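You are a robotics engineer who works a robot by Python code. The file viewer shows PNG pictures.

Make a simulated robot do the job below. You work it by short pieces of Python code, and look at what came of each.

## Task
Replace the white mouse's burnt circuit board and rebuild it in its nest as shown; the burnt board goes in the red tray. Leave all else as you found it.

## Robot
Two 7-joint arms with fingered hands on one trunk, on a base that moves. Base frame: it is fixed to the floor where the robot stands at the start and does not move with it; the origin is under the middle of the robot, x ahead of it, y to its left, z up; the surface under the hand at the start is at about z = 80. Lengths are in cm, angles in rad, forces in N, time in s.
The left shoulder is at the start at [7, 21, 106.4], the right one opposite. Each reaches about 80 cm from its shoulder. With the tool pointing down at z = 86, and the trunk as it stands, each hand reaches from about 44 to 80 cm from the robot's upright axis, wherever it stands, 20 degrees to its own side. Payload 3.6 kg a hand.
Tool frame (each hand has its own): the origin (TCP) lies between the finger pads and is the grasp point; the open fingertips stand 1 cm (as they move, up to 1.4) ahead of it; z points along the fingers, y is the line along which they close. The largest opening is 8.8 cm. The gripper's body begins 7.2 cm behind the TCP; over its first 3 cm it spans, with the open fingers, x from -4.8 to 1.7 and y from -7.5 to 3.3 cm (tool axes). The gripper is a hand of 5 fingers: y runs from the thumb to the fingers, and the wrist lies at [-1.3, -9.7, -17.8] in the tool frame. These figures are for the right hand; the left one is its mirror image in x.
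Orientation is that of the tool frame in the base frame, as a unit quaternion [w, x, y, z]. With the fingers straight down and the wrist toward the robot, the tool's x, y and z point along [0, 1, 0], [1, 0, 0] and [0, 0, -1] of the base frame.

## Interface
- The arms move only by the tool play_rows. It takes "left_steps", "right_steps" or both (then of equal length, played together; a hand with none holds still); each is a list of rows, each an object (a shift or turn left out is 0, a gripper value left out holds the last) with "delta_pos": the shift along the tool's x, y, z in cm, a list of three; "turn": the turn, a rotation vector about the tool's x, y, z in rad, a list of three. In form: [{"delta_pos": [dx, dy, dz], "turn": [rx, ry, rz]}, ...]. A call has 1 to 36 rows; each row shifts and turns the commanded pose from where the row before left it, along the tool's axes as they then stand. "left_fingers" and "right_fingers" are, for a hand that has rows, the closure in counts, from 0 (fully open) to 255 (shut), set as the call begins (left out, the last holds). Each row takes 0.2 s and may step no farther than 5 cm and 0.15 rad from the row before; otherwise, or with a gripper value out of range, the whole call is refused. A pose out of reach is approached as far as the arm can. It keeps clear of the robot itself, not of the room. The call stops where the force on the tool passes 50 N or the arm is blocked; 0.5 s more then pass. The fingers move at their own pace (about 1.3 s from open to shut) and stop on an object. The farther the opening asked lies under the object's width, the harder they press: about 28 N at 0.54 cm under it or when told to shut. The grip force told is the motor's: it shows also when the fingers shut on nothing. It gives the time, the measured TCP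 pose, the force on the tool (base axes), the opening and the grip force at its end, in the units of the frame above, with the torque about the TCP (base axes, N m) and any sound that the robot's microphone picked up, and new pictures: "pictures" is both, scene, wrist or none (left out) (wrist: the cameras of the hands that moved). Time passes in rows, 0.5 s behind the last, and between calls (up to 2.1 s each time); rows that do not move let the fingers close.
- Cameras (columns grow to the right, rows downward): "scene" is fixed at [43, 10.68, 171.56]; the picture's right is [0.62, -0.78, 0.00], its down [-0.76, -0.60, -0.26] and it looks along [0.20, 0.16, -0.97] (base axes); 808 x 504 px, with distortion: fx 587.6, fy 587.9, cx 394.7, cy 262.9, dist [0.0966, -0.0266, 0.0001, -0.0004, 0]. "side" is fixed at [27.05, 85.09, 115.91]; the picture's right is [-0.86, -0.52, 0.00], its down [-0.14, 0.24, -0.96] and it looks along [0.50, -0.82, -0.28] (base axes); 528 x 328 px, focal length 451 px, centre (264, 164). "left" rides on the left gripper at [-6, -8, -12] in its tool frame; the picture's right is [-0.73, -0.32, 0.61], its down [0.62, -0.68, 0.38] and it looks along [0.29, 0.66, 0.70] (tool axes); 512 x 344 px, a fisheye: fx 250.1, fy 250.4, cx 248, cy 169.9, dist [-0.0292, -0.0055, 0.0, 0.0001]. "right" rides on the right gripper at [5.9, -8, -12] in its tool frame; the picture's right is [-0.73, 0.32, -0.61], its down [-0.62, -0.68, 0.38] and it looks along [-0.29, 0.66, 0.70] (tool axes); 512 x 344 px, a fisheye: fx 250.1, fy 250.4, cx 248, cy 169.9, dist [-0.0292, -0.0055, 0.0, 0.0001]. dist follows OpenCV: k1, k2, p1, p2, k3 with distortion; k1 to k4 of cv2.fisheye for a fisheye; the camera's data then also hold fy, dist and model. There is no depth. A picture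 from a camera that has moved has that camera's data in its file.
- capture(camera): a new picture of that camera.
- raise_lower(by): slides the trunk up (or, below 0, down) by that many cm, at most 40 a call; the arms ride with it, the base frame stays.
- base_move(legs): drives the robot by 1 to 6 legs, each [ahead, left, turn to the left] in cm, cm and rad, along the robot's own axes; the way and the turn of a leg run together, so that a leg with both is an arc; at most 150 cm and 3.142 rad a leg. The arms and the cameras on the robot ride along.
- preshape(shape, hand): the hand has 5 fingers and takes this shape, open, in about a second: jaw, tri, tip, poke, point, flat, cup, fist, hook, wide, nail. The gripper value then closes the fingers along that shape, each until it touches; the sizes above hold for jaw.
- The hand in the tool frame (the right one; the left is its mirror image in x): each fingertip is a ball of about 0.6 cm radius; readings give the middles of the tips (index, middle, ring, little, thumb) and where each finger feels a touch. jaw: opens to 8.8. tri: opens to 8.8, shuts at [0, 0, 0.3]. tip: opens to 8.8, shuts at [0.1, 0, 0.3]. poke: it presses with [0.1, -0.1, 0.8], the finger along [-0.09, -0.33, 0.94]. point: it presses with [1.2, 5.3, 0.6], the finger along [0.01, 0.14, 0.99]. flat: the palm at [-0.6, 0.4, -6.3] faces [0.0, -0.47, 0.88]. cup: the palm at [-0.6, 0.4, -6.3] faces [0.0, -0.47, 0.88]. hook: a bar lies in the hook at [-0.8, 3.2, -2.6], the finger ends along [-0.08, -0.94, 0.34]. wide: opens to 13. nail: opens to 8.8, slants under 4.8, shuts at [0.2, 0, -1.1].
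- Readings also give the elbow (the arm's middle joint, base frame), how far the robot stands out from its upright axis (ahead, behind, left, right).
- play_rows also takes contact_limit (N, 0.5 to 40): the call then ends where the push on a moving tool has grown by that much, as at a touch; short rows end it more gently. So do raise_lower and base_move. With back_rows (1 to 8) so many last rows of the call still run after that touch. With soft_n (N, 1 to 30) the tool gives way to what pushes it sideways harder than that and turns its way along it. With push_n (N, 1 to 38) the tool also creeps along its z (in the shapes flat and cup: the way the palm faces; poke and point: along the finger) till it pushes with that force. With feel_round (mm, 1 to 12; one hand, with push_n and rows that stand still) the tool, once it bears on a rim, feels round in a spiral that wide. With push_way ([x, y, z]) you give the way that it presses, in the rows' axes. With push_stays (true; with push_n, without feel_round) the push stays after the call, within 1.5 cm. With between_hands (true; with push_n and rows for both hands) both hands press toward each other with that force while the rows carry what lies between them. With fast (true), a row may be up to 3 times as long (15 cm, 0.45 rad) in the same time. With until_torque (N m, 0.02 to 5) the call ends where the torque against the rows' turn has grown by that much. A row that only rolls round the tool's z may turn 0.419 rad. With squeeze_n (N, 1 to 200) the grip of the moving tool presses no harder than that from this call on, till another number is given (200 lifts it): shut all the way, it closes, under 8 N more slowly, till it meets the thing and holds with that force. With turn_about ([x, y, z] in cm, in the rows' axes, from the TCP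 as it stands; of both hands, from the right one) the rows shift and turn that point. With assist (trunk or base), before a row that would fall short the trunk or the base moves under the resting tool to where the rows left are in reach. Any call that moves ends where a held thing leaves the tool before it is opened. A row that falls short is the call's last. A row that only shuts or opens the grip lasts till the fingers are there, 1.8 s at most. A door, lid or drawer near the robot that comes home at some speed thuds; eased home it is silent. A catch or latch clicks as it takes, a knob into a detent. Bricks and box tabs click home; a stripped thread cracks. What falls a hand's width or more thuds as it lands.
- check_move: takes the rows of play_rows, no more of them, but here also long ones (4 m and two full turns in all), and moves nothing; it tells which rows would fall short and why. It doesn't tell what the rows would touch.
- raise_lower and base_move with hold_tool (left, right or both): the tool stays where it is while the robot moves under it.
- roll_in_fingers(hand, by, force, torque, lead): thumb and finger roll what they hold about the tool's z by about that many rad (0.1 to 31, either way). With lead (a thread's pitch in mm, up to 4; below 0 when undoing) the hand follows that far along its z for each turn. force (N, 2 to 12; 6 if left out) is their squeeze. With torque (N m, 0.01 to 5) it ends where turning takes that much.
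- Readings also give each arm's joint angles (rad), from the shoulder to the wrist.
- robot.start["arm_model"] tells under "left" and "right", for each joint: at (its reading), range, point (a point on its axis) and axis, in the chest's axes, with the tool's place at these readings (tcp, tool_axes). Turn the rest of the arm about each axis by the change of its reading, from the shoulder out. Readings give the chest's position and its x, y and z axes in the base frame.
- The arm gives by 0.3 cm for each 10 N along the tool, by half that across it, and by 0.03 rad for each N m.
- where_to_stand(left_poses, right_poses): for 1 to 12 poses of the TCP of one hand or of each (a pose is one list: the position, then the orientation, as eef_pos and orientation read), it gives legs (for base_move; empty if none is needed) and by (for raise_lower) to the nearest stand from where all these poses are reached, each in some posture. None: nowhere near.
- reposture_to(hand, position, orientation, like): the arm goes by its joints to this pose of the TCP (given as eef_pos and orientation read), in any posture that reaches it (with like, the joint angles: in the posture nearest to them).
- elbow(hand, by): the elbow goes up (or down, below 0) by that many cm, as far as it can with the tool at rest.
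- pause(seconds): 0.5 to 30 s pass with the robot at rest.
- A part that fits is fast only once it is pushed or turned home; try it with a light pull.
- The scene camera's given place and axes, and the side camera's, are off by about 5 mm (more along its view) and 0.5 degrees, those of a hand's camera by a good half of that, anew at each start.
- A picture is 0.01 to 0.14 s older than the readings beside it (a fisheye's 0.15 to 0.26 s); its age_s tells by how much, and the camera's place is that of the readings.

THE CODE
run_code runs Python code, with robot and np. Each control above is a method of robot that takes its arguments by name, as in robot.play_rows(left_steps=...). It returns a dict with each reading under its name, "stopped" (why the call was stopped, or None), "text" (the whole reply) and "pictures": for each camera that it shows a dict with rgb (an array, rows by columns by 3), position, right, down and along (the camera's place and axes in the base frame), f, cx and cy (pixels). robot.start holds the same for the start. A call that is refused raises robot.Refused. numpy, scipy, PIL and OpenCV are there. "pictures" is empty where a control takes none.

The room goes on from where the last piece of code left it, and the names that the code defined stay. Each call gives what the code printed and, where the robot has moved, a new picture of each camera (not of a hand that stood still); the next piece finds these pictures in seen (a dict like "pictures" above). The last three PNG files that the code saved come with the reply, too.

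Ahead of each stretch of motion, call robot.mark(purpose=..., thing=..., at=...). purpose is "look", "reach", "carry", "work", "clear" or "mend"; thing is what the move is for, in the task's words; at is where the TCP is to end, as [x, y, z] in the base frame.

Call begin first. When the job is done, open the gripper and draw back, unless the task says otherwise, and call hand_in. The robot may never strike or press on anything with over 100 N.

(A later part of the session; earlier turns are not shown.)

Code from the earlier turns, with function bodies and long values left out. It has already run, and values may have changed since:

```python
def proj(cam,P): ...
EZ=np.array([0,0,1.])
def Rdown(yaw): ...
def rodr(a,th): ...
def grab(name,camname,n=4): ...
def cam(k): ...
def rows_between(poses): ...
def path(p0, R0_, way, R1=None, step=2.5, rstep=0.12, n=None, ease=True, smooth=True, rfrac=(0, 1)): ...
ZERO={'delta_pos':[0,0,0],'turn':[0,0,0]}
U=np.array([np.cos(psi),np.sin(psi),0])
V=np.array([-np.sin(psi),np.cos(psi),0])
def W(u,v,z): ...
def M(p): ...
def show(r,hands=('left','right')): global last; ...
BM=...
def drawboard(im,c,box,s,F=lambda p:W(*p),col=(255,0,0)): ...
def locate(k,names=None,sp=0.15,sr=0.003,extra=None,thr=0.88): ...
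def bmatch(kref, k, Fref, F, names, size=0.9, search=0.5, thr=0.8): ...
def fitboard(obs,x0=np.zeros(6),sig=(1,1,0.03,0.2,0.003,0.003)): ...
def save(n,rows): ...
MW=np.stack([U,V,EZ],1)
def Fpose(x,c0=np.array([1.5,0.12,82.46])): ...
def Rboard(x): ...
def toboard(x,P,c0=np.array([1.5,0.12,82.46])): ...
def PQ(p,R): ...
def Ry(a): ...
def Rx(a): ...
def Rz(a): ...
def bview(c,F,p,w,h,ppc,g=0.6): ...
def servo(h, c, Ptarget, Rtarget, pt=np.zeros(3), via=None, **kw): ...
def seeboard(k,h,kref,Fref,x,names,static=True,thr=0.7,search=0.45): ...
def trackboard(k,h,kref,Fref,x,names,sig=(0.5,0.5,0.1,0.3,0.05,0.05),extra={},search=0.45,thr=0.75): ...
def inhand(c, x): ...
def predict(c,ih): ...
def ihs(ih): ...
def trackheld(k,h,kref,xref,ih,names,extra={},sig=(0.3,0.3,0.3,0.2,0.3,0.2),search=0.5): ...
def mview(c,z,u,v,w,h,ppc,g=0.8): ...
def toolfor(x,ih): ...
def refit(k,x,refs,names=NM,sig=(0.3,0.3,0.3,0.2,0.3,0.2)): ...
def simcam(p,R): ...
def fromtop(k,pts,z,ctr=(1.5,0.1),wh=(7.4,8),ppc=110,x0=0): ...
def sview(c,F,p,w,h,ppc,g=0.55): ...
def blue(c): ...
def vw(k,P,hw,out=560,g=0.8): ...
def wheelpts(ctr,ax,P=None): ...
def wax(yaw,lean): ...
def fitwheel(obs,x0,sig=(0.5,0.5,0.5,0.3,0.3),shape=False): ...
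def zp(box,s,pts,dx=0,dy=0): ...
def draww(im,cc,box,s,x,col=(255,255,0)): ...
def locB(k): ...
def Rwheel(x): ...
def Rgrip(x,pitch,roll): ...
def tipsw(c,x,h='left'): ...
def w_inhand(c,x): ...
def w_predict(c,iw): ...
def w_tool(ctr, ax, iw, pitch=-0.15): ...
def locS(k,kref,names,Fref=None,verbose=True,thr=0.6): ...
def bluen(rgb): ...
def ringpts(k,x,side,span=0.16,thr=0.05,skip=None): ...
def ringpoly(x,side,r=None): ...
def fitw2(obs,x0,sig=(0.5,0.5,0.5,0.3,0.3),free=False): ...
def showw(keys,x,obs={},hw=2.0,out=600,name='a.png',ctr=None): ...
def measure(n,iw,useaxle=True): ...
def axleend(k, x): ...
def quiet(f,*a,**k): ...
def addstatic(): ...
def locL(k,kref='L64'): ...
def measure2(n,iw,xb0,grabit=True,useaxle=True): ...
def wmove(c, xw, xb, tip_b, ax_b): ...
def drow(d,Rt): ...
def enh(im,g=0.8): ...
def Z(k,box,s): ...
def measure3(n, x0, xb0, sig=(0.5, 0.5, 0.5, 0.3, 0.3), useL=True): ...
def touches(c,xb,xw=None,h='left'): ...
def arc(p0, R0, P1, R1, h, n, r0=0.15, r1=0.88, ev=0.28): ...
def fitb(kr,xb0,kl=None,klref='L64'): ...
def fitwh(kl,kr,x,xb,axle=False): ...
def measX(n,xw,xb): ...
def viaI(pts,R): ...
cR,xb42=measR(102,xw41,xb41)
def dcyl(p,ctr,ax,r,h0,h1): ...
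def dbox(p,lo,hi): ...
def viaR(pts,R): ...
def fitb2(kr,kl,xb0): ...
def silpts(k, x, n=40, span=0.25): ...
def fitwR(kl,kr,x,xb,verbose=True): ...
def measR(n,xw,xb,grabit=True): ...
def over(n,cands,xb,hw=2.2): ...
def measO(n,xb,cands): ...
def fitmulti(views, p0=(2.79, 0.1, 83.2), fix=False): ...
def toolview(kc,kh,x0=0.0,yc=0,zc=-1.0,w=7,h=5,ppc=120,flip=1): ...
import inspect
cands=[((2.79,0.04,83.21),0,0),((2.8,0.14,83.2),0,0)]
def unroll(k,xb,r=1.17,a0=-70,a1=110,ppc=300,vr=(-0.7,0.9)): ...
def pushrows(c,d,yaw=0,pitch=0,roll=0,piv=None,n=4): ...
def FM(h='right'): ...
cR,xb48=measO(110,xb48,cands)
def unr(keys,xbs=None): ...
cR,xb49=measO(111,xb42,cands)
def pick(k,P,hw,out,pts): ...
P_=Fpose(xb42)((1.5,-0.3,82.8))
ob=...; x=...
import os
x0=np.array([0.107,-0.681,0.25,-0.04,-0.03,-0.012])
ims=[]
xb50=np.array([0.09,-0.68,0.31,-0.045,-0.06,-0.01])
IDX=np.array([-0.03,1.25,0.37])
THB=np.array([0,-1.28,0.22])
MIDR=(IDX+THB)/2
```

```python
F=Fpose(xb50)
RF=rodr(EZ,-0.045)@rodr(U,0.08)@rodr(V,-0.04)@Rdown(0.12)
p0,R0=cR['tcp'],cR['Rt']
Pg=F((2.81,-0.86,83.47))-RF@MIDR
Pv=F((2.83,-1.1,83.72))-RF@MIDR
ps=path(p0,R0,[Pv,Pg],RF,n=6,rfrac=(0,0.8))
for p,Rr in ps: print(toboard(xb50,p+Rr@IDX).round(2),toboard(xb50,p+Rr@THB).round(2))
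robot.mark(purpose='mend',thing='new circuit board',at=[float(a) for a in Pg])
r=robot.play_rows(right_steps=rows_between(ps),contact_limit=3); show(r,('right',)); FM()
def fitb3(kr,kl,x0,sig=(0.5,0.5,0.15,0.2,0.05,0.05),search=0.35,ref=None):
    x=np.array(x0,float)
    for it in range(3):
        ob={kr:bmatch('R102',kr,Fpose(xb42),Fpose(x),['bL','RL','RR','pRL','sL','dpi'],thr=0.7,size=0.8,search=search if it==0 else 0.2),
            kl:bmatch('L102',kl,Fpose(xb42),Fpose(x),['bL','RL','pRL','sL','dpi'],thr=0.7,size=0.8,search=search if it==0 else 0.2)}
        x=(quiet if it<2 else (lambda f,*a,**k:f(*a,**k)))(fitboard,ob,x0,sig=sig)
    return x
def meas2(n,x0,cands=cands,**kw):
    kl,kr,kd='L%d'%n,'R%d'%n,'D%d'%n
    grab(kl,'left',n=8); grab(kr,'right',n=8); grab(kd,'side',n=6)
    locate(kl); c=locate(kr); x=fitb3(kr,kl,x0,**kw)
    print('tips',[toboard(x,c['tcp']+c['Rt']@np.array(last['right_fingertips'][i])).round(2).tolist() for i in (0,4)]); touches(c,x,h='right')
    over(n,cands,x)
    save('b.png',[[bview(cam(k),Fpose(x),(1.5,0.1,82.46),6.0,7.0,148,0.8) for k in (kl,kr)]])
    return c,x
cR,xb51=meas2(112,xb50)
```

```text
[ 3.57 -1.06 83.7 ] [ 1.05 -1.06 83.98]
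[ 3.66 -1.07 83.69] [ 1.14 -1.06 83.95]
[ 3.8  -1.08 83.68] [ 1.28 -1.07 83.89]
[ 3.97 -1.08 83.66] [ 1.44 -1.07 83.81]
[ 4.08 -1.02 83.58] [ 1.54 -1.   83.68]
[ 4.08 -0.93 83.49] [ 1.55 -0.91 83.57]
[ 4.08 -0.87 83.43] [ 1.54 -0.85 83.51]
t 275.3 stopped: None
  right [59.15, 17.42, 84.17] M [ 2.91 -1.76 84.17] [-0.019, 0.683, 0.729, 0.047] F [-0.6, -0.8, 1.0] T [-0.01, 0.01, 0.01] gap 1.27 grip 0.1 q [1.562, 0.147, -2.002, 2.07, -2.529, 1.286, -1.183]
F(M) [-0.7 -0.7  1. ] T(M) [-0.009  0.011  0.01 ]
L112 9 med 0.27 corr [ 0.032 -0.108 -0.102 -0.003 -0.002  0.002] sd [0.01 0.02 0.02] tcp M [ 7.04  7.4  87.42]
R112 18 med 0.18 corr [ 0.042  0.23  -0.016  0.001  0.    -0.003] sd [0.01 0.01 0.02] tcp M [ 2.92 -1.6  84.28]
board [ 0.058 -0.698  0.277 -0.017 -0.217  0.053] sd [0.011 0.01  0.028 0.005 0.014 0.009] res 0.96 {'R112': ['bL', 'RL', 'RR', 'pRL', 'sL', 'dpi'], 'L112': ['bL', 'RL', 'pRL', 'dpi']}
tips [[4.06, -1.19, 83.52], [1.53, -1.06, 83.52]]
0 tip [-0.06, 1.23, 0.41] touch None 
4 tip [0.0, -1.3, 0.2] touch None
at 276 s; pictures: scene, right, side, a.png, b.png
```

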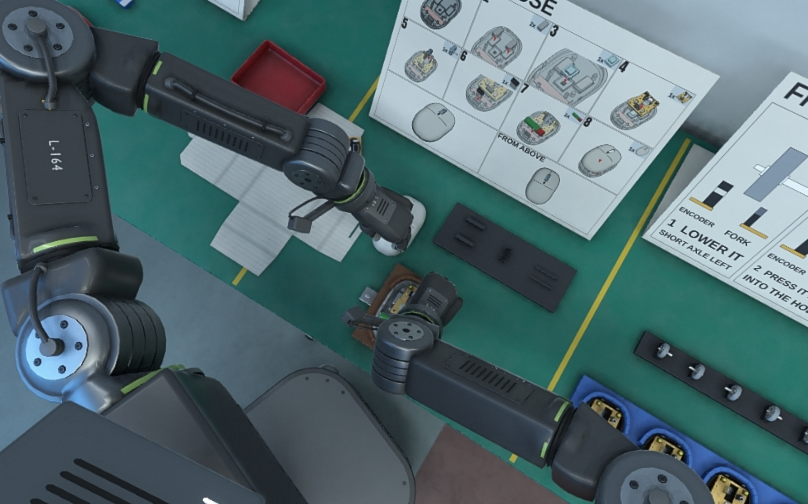

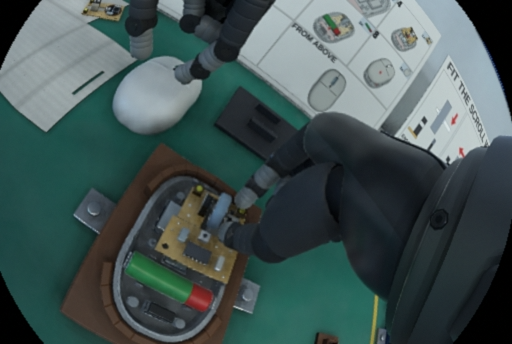

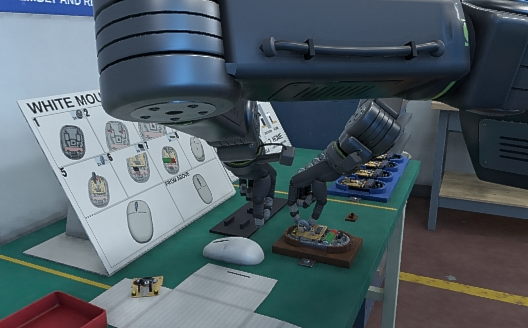

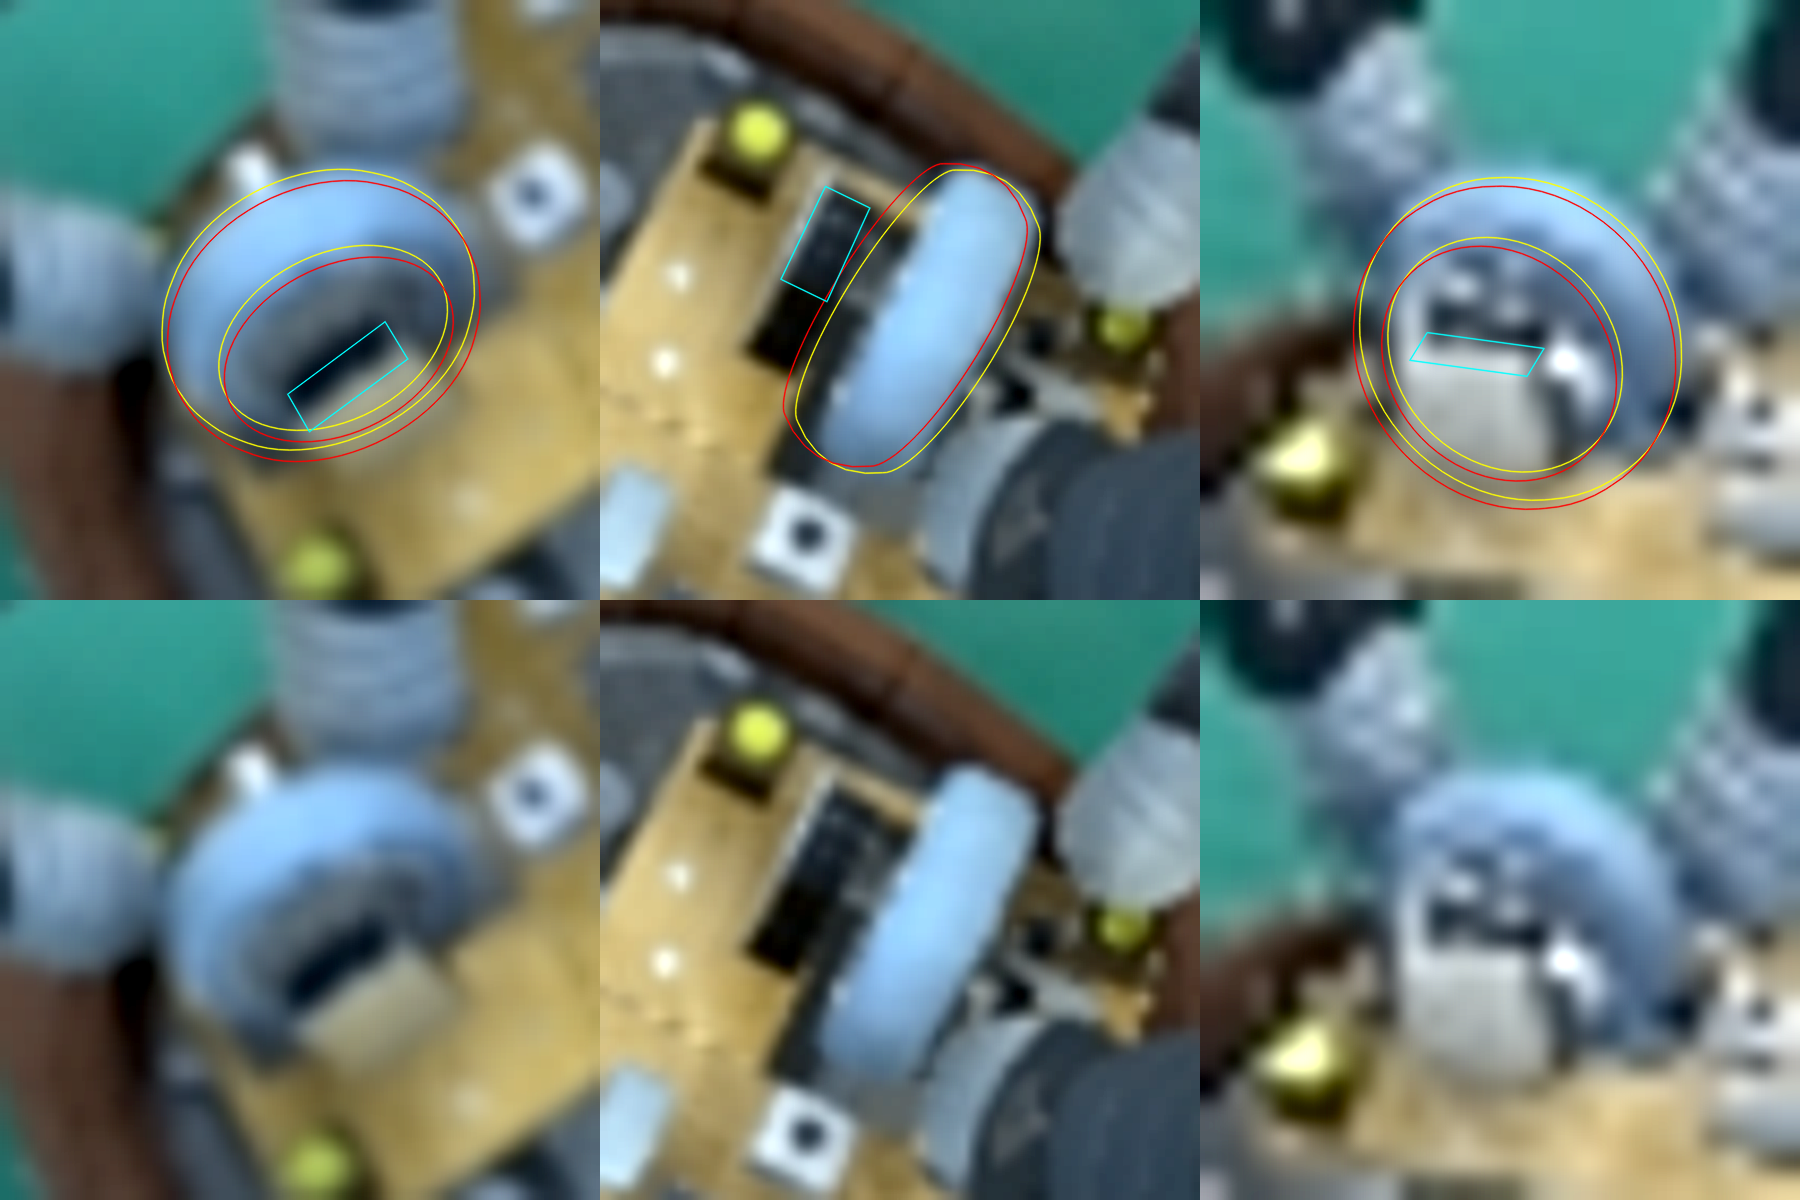

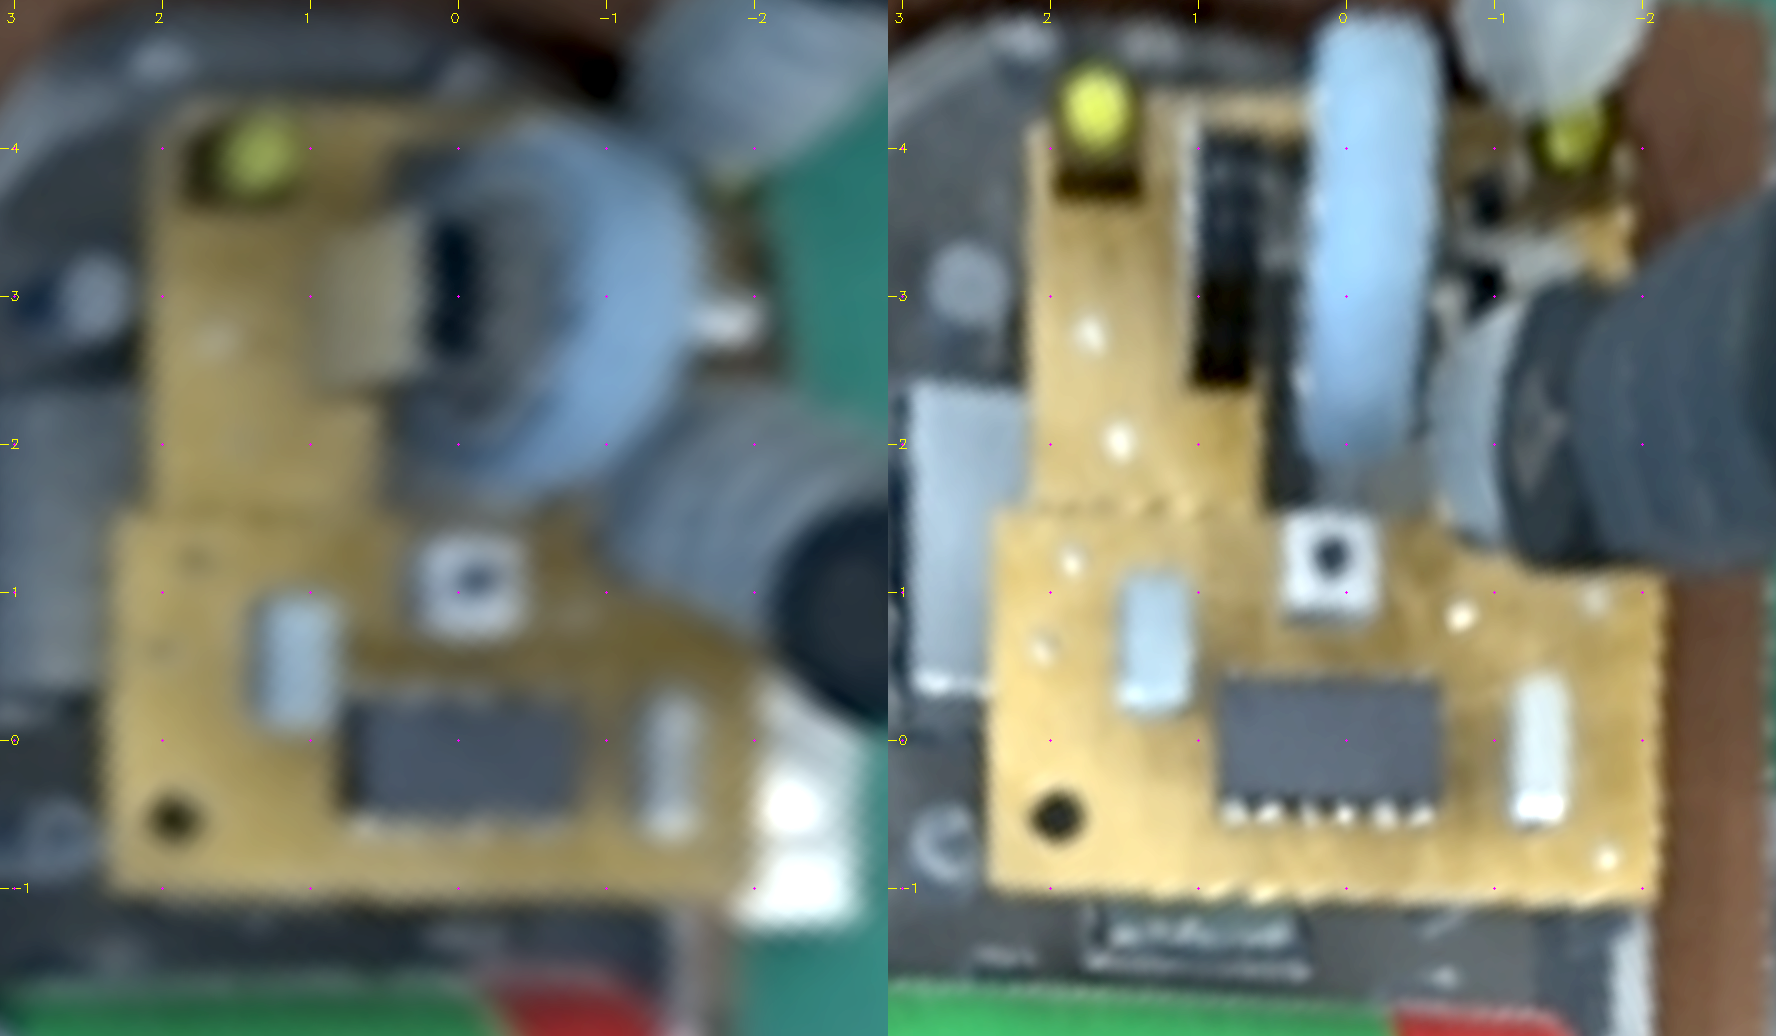

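```python
def tri_rect(kA,kB,xb,a,b,z=82.46):
    F=Fpose(xb); O=[cam(kA)['position'],cam(kB)['position']]; D=[F((a[0],a[1],z))-O[0],F((b[0],b[1],z))-O[1]]
    A=np.zeros((3,3));bb=np.zeros(3)
    for o,d in zip(O,D):
        d=d/np.linalg.norm(d); Pm=np.eye(3)-np.outer(d,d); A+=Pm; bb+=Pm@o
    return toboard(xb,np.linalg.solve(A,bb))
BM['xt']=tuple(tri_rect('L102','R102',xb42,(-0.17,-1.56),(-0.07,-1.31)))
BM['chipR']=tuple(tri_rect('L102','R102',xb42,(-0.13,-0.92),(-0.02,-0.66)))
BM['can']=tuple(tri_rect('L102','R102',xb42,(0.5,1.03),(0.65,1.29)))
print({k:np.round(BM[k],2) for k in ('xt','chipR','can')})
def fitb3(kr,kl,x0,sig=(0.5,0.5,0.3,0.2,0.15,0.1),search=0.35,nr=('bL','RL','RR','pRL','sL','dpi','xt','can'),nl=('bL','RL','pRL','sL','dpi','xt','can','chipR')):
    x=np.array(x0,float); x0=x.copy()
    for it in range(3):
        ob={kr:bmatch('R102',kr,Fpose(xb42),Fpose(x),nr,thr=0.75,size=0.9,search=search if it==0 else 0.2),
            kl:bmatch('L102',kl,Fpose(xb42),Fpose(x),nl,thr=0.75,size=0.9,search=search if it==0 else 0.2)}
        for rep in range(3):
            x=quiet(fitboard,ob,x0,sig=sig); F=Fpose(x)
            e=[(np.linalg.norm(proj(cam(k),F(BM[n]))[0]-uv),k,n) for k,o in ob.items() for n,uv in o.items()]; w=max(e)
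            if w[0]<1.0: break
            ob[w[1]].pop(w[2])
    return fitboard(ob,x0,sig=sig)
xb51=fitb3('R112','L112',xb51)
print('tips',[toboard(xb51,cR['tcp']+cR['Rt']@np.array(t)).round(2).tolist() for t in (IDX,THB)])
save('b.png',[[bview(cam(k),Fpose(xb51),(1.5,0.1,82.46),6.0,7.0,148,0.8) for k in ('L112','R112')]])
for n in ('RL','RR','FL','FR'): print(n,M(Fpose(xb51)(BM[n])).round(2))
```

```text
{'xt': array([-0.17, -1.28, 82.75]), 'chipR': array([-0.13, -0.64, 82.76]), 'can': array([ 0.5 ,  1.28, 82.78])}
board [ 0.063 -0.679  0.269 -0.013 -0.202  0.057] sd [0.009 0.01  0.021 0.004 0.012 0.009] res 0.66 {'R112': ['bL', 'RL', 'RR', 'pRL', 'dpi', 'xt', 'can'], 'L112': ['bL', 'RL', 'pRL', 'xt', 'can', 'chipR']}
tips [[4.06, -1.19, 83.6], [1.53, -1.06, 83.53]]
RL [-0.94  1.73 82.43]
RR [-1.04 -2.77 83.28]
FL [ 4.27  1.36 82.17]
FR [ 4.25 -2.58 82.98]
at 276 s; pictures: b.png
```

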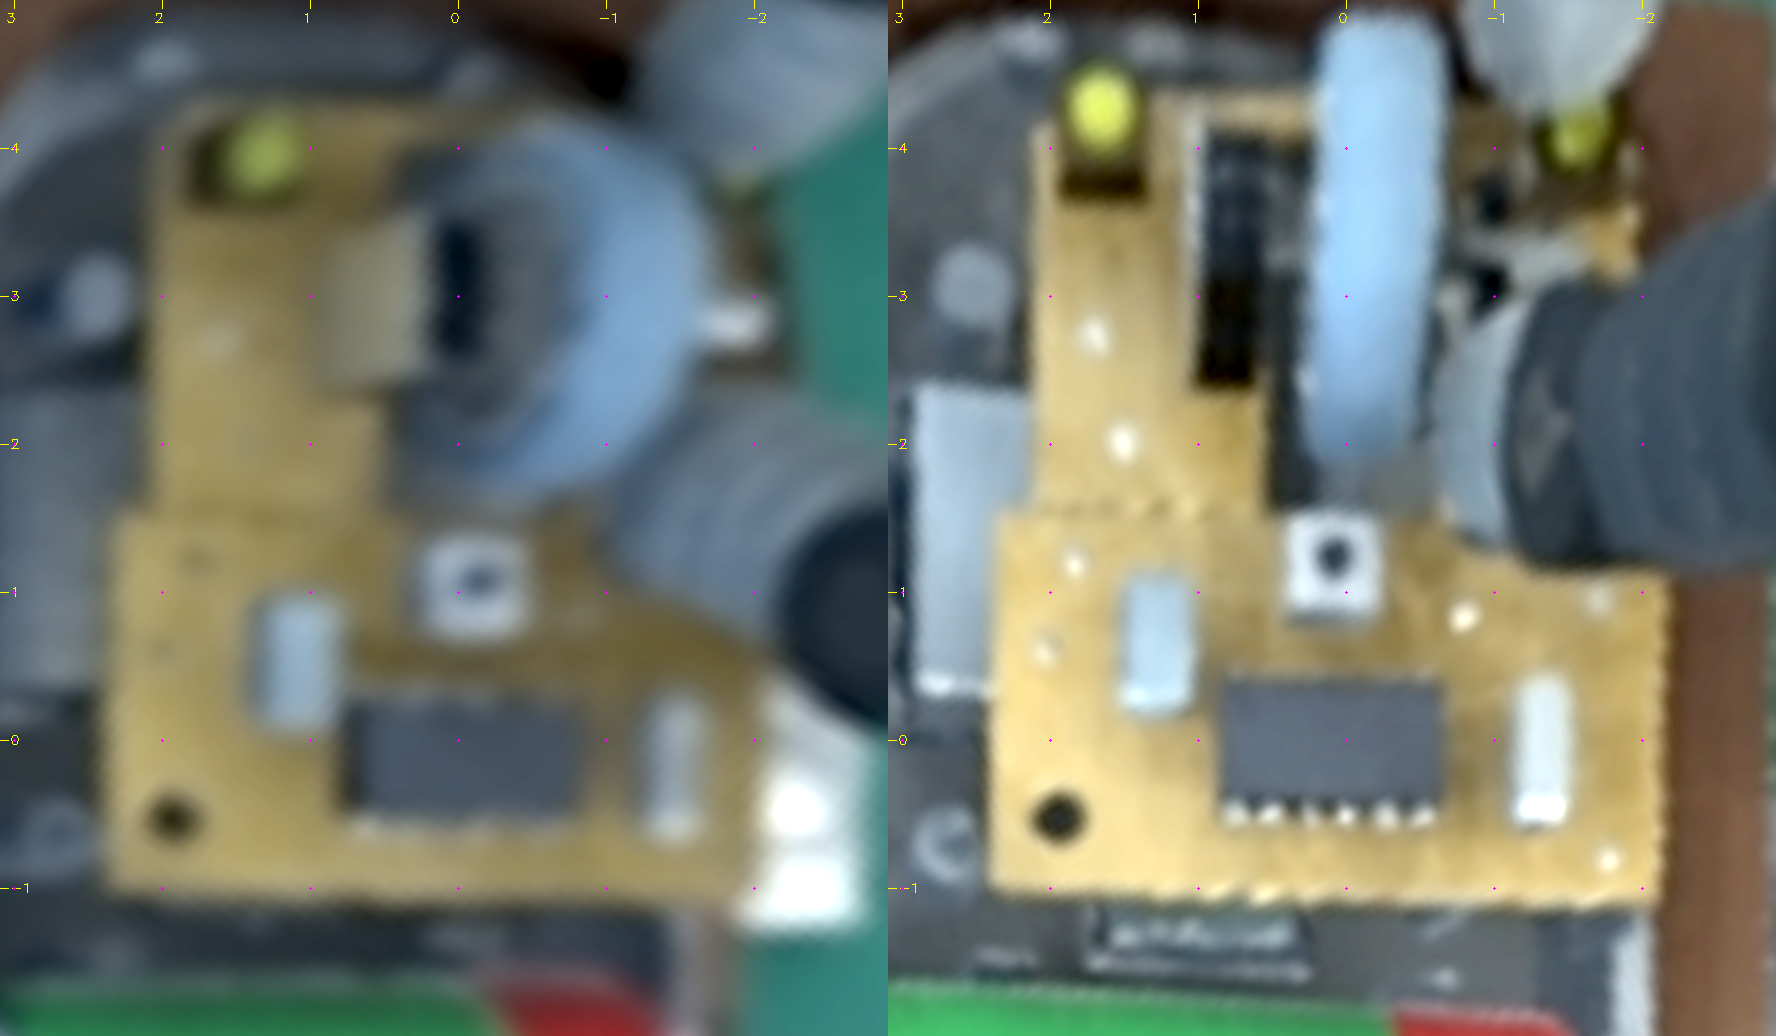

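```python
F=Fpose(xb51)
RF=rodr(EZ,-0.013)@rodr(U,0.06)@rodr(V,0.0)@Rdown(0.12)
p0,R0=cR['tcp'],cR['Rt']
Pg=F((2.81,-0.87,83.46))-RF@MIDR
ps=path(p0,R0,[Pg],RF,n=3,ease=False)
print([toboard(xb51,Pg+RF@t).round(2) for t in (IDX,THB)],(MW.T@(Pg-p0)).round(2))
robot.mark(purpose='mend',thing='new circuit board',at=[float(a) for a in Pg])
r=robot.play_rows(right_steps=rows_between(ps),contact_limit=3); show(r,('right',)); FM()
cR,xb52=meas2(113,xb51)
```

```text
[array([ 4.08, -0.87, 83.46]), array([ 1.54, -0.87, 83.46])] [ 0.02  0.24 -0.15]
t 277.5 stopped: None
  right [59.27, 17.88, 83.99] M [ 3.08 -1.32 83.99] [-0.019, 0.668, 0.743, 0.023] F [-0.1, -0.7, 0.6] T [-0.02, 0.04, -0.01] gap 1.33 grip 0.0 q [1.576, 0.127, -2.002, 2.037, -2.47, 1.251, -1.255]
  | right_touch: [-, -, -, -, [0.03, -1.22, 0.57]]
F(M) [-0.2 -0.7  0.6] T(M) [-0.015  0.042 -0.01 ]
L113 10 med 0.32 corr [ 0.031 -0.109 -0.113 -0.003 -0.002  0.003] sd [0.01 0.02 0.02] tcp M [ 7.04  7.39 87.41]
R113 19 med 0.15 corr [ 0.017  0.008  0.042  0.005 -0.005 -0.007] sd [0.01 0.01 0.02] tcp M [ 3.04 -1.37 84.16]
board [ 0.072 -0.606  0.319 -0.03  -0.194  0.053] sd [0.009 0.01  0.022 0.004 0.012 0.01 ] res 0.91 {'R113': ['bL', 'RR', 'pRL', 'dpi', 'xt', 'can'], 'L113': ['bL', 'RL', 'pRL', 'xt', 'can', 'chipR']}
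tips [[4.18, -0.93, 83.4], [1.64, -0.93, 83.44]]
0 tip [-0.06, 1.23, 0.41] touch None 
4 tip [0.0, -1.3, 0.2] touch [ 1.74 -0.81 83.1 ]
at 277 s; pictures: scene, right, side, a.png, b.png
```

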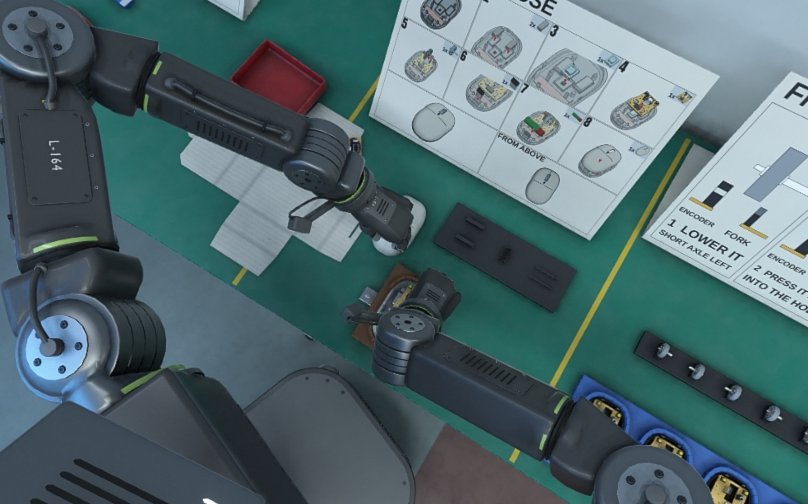

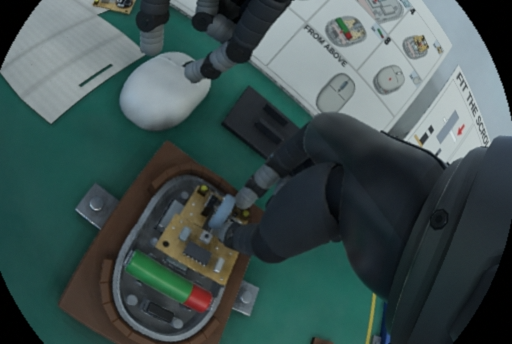

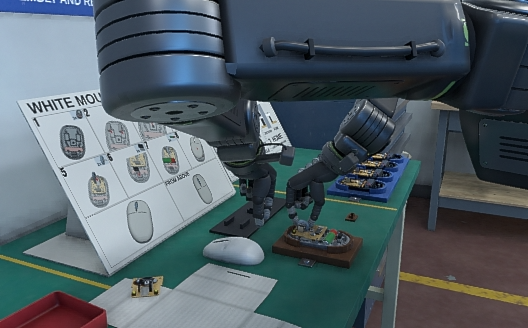

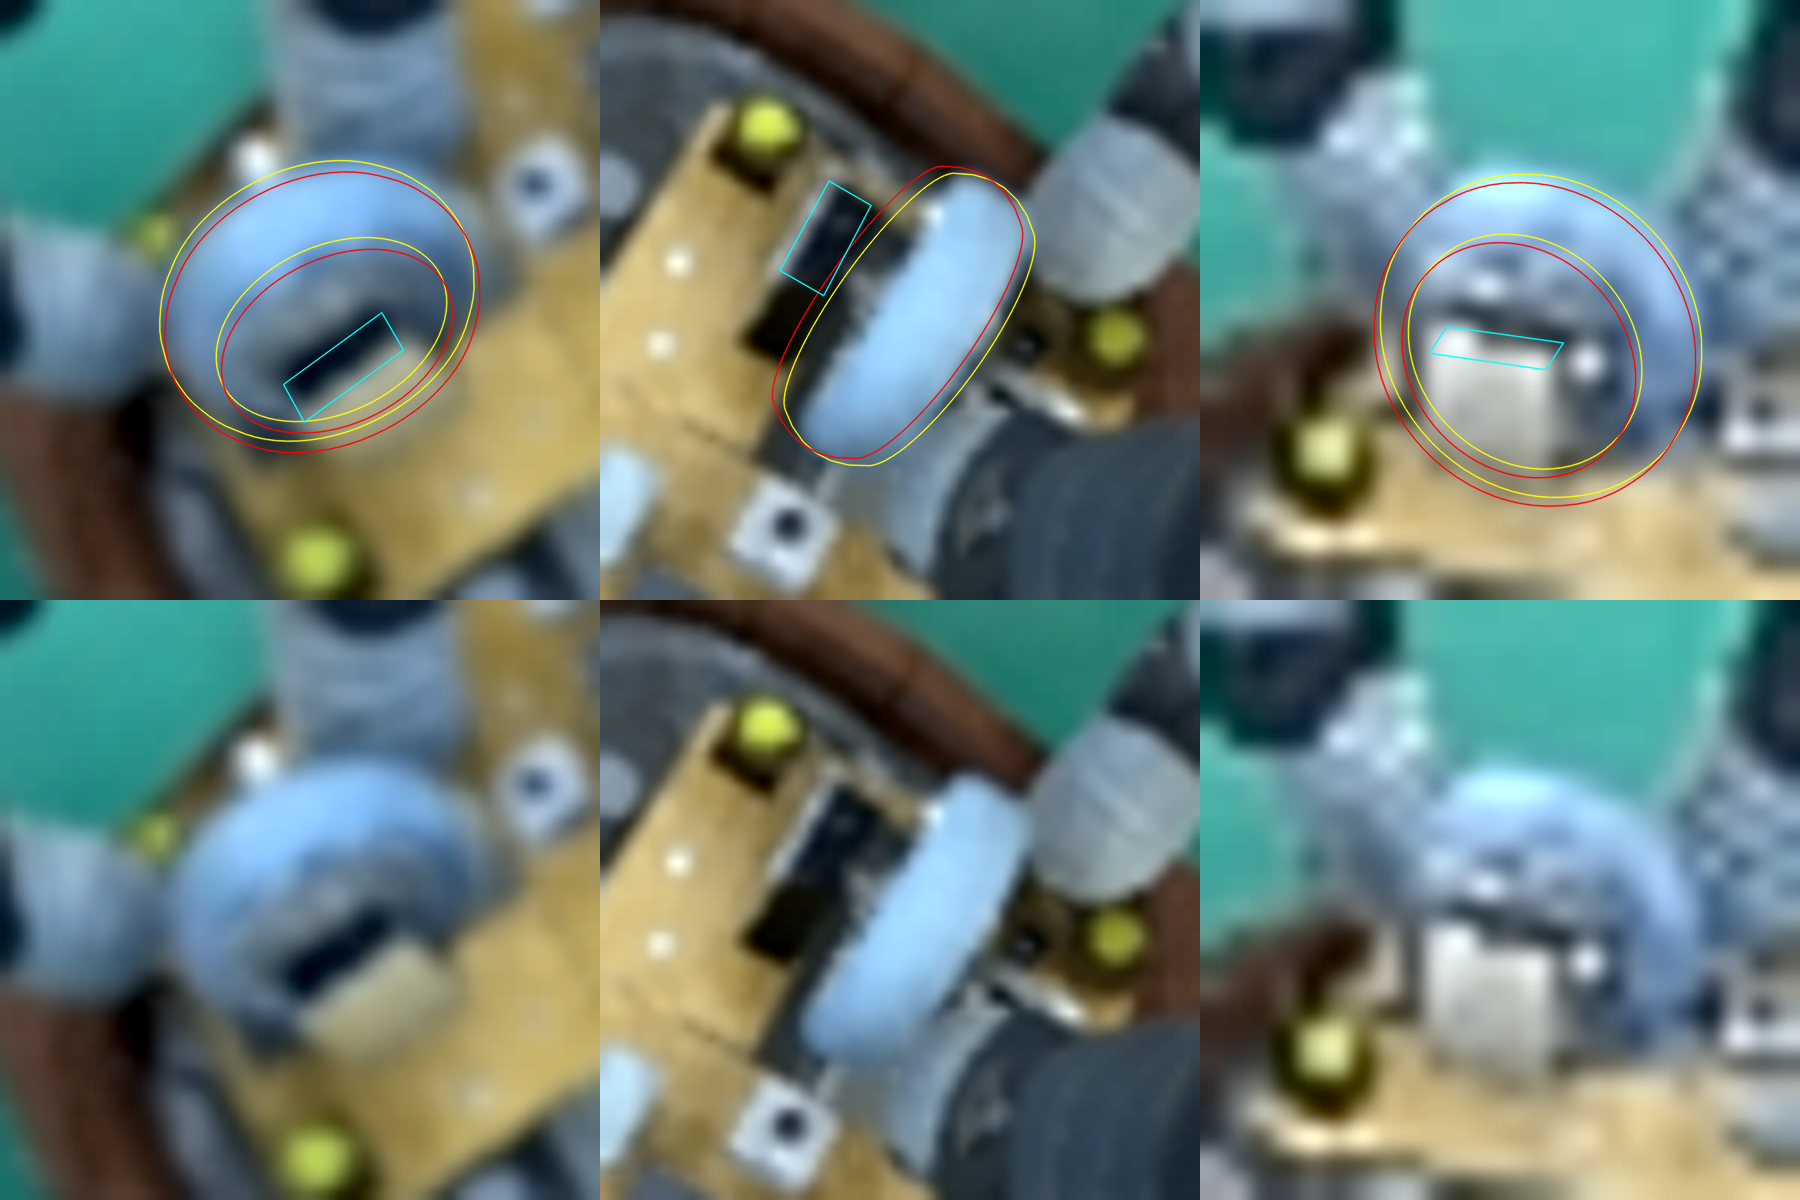

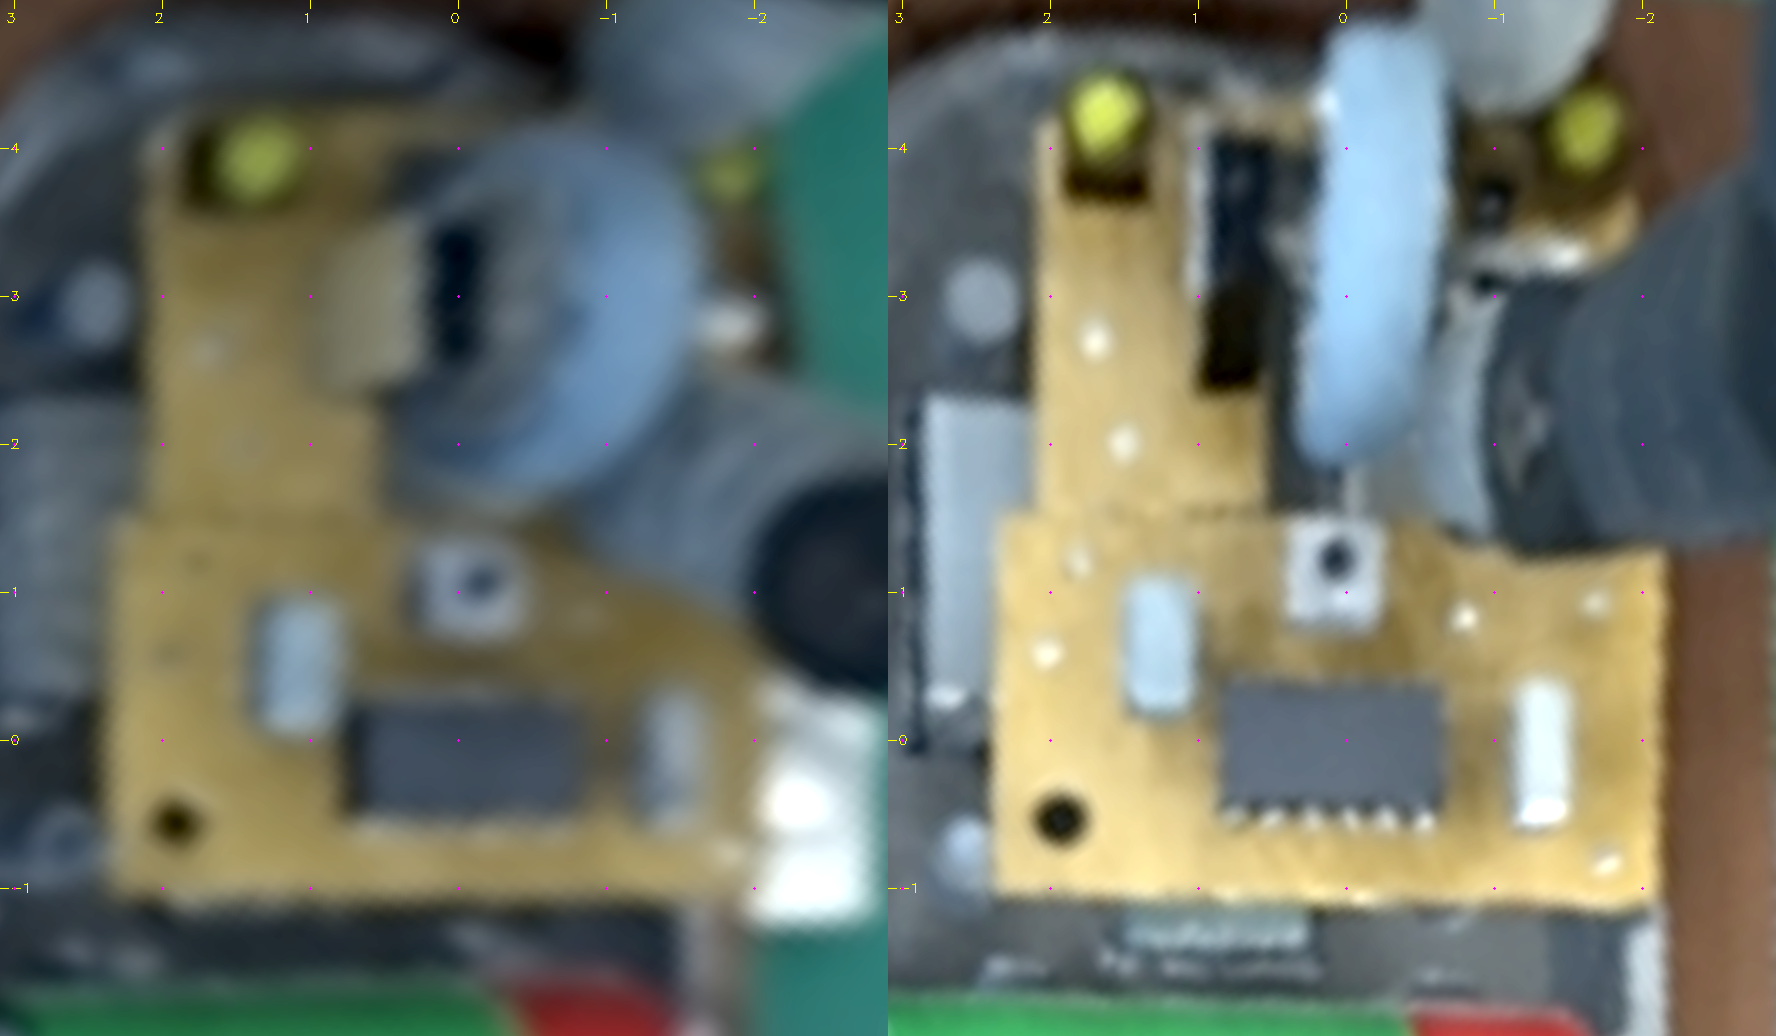

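```python
robot.mark(purpose='mend',thing='new circuit board',at=[float(a) for a in cR['tcp']])
r=robot.play_rows(right_steps=[drow(MW@np.array([-0.07,0,0.0]),cR['Rt'])]+[ZERO]*5,right_fingers=255,squeeze_n=4); show(r,('right',)); FM()
cR,xb53=meas2(114,xb52)
```

```text
t 279.0 stopped: None
  right [59.09, 17.95, 84.01] M [ 2.91 -1.23 84.01] [-0.019, 0.668, 0.743, 0.023] F [0.3, -0.3, 1.1] T [0.0, -0.03, 0.0] gap 0.53 grip 4.1 q [1.576, 0.126, -2.002, 2.039, -2.471, 1.255, -1.251]
  | left_mean force: [0.13, -0.17, -0.18]
  | right_mean force: [0.08, -0.05, 0.49]
  | right_touch: [[0.08, 0.31, 0.3], -, -, -, [0.01, -0.49, 0.34]]
F(M) [ 0.3 -0.3  1.1] T(M) [-0.004 -0.03   0.   ]
L114 10 med 0.38 corr [ 0.043 -0.102 -0.12  -0.003 -0.002  0.003] sd [0.01 0.02 0.02] tcp M [ 7.05  7.4  87.4 ]
R114 19 med 0.17 corr [ 0.1    0.037 -0.089  0.     0.    -0.   ] sd [0.01 0.01 0.02] tcp M [ 2.95 -1.26 84.05]
board [ 0.136 -0.626  0.274  0.009 -0.148  0.01 ] sd [0.008 0.009 0.02  0.004 0.01  0.009] res 0.53 {'R114': ['bL', 'RL', 'RR', 'pRL', 'sL', 'dpi', 'xt', 'can'], 'L114': ['bL', 'RL', 'pRL', 'dpi', 'xt', 'can', 'chipR']}
tips [[3.46, -0.7, 83.35], [1.85, -0.8, 83.43]]
0 tip [0.08, 0.65, 0.34] touch [ 3.12 -0.7  83.38] 
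4 tip [-0.03, -0.95, 0.21] touch [ 2.32 -0.74 83.32]
at 279 s; pictures: scene, right, side, a.png, b.png
```

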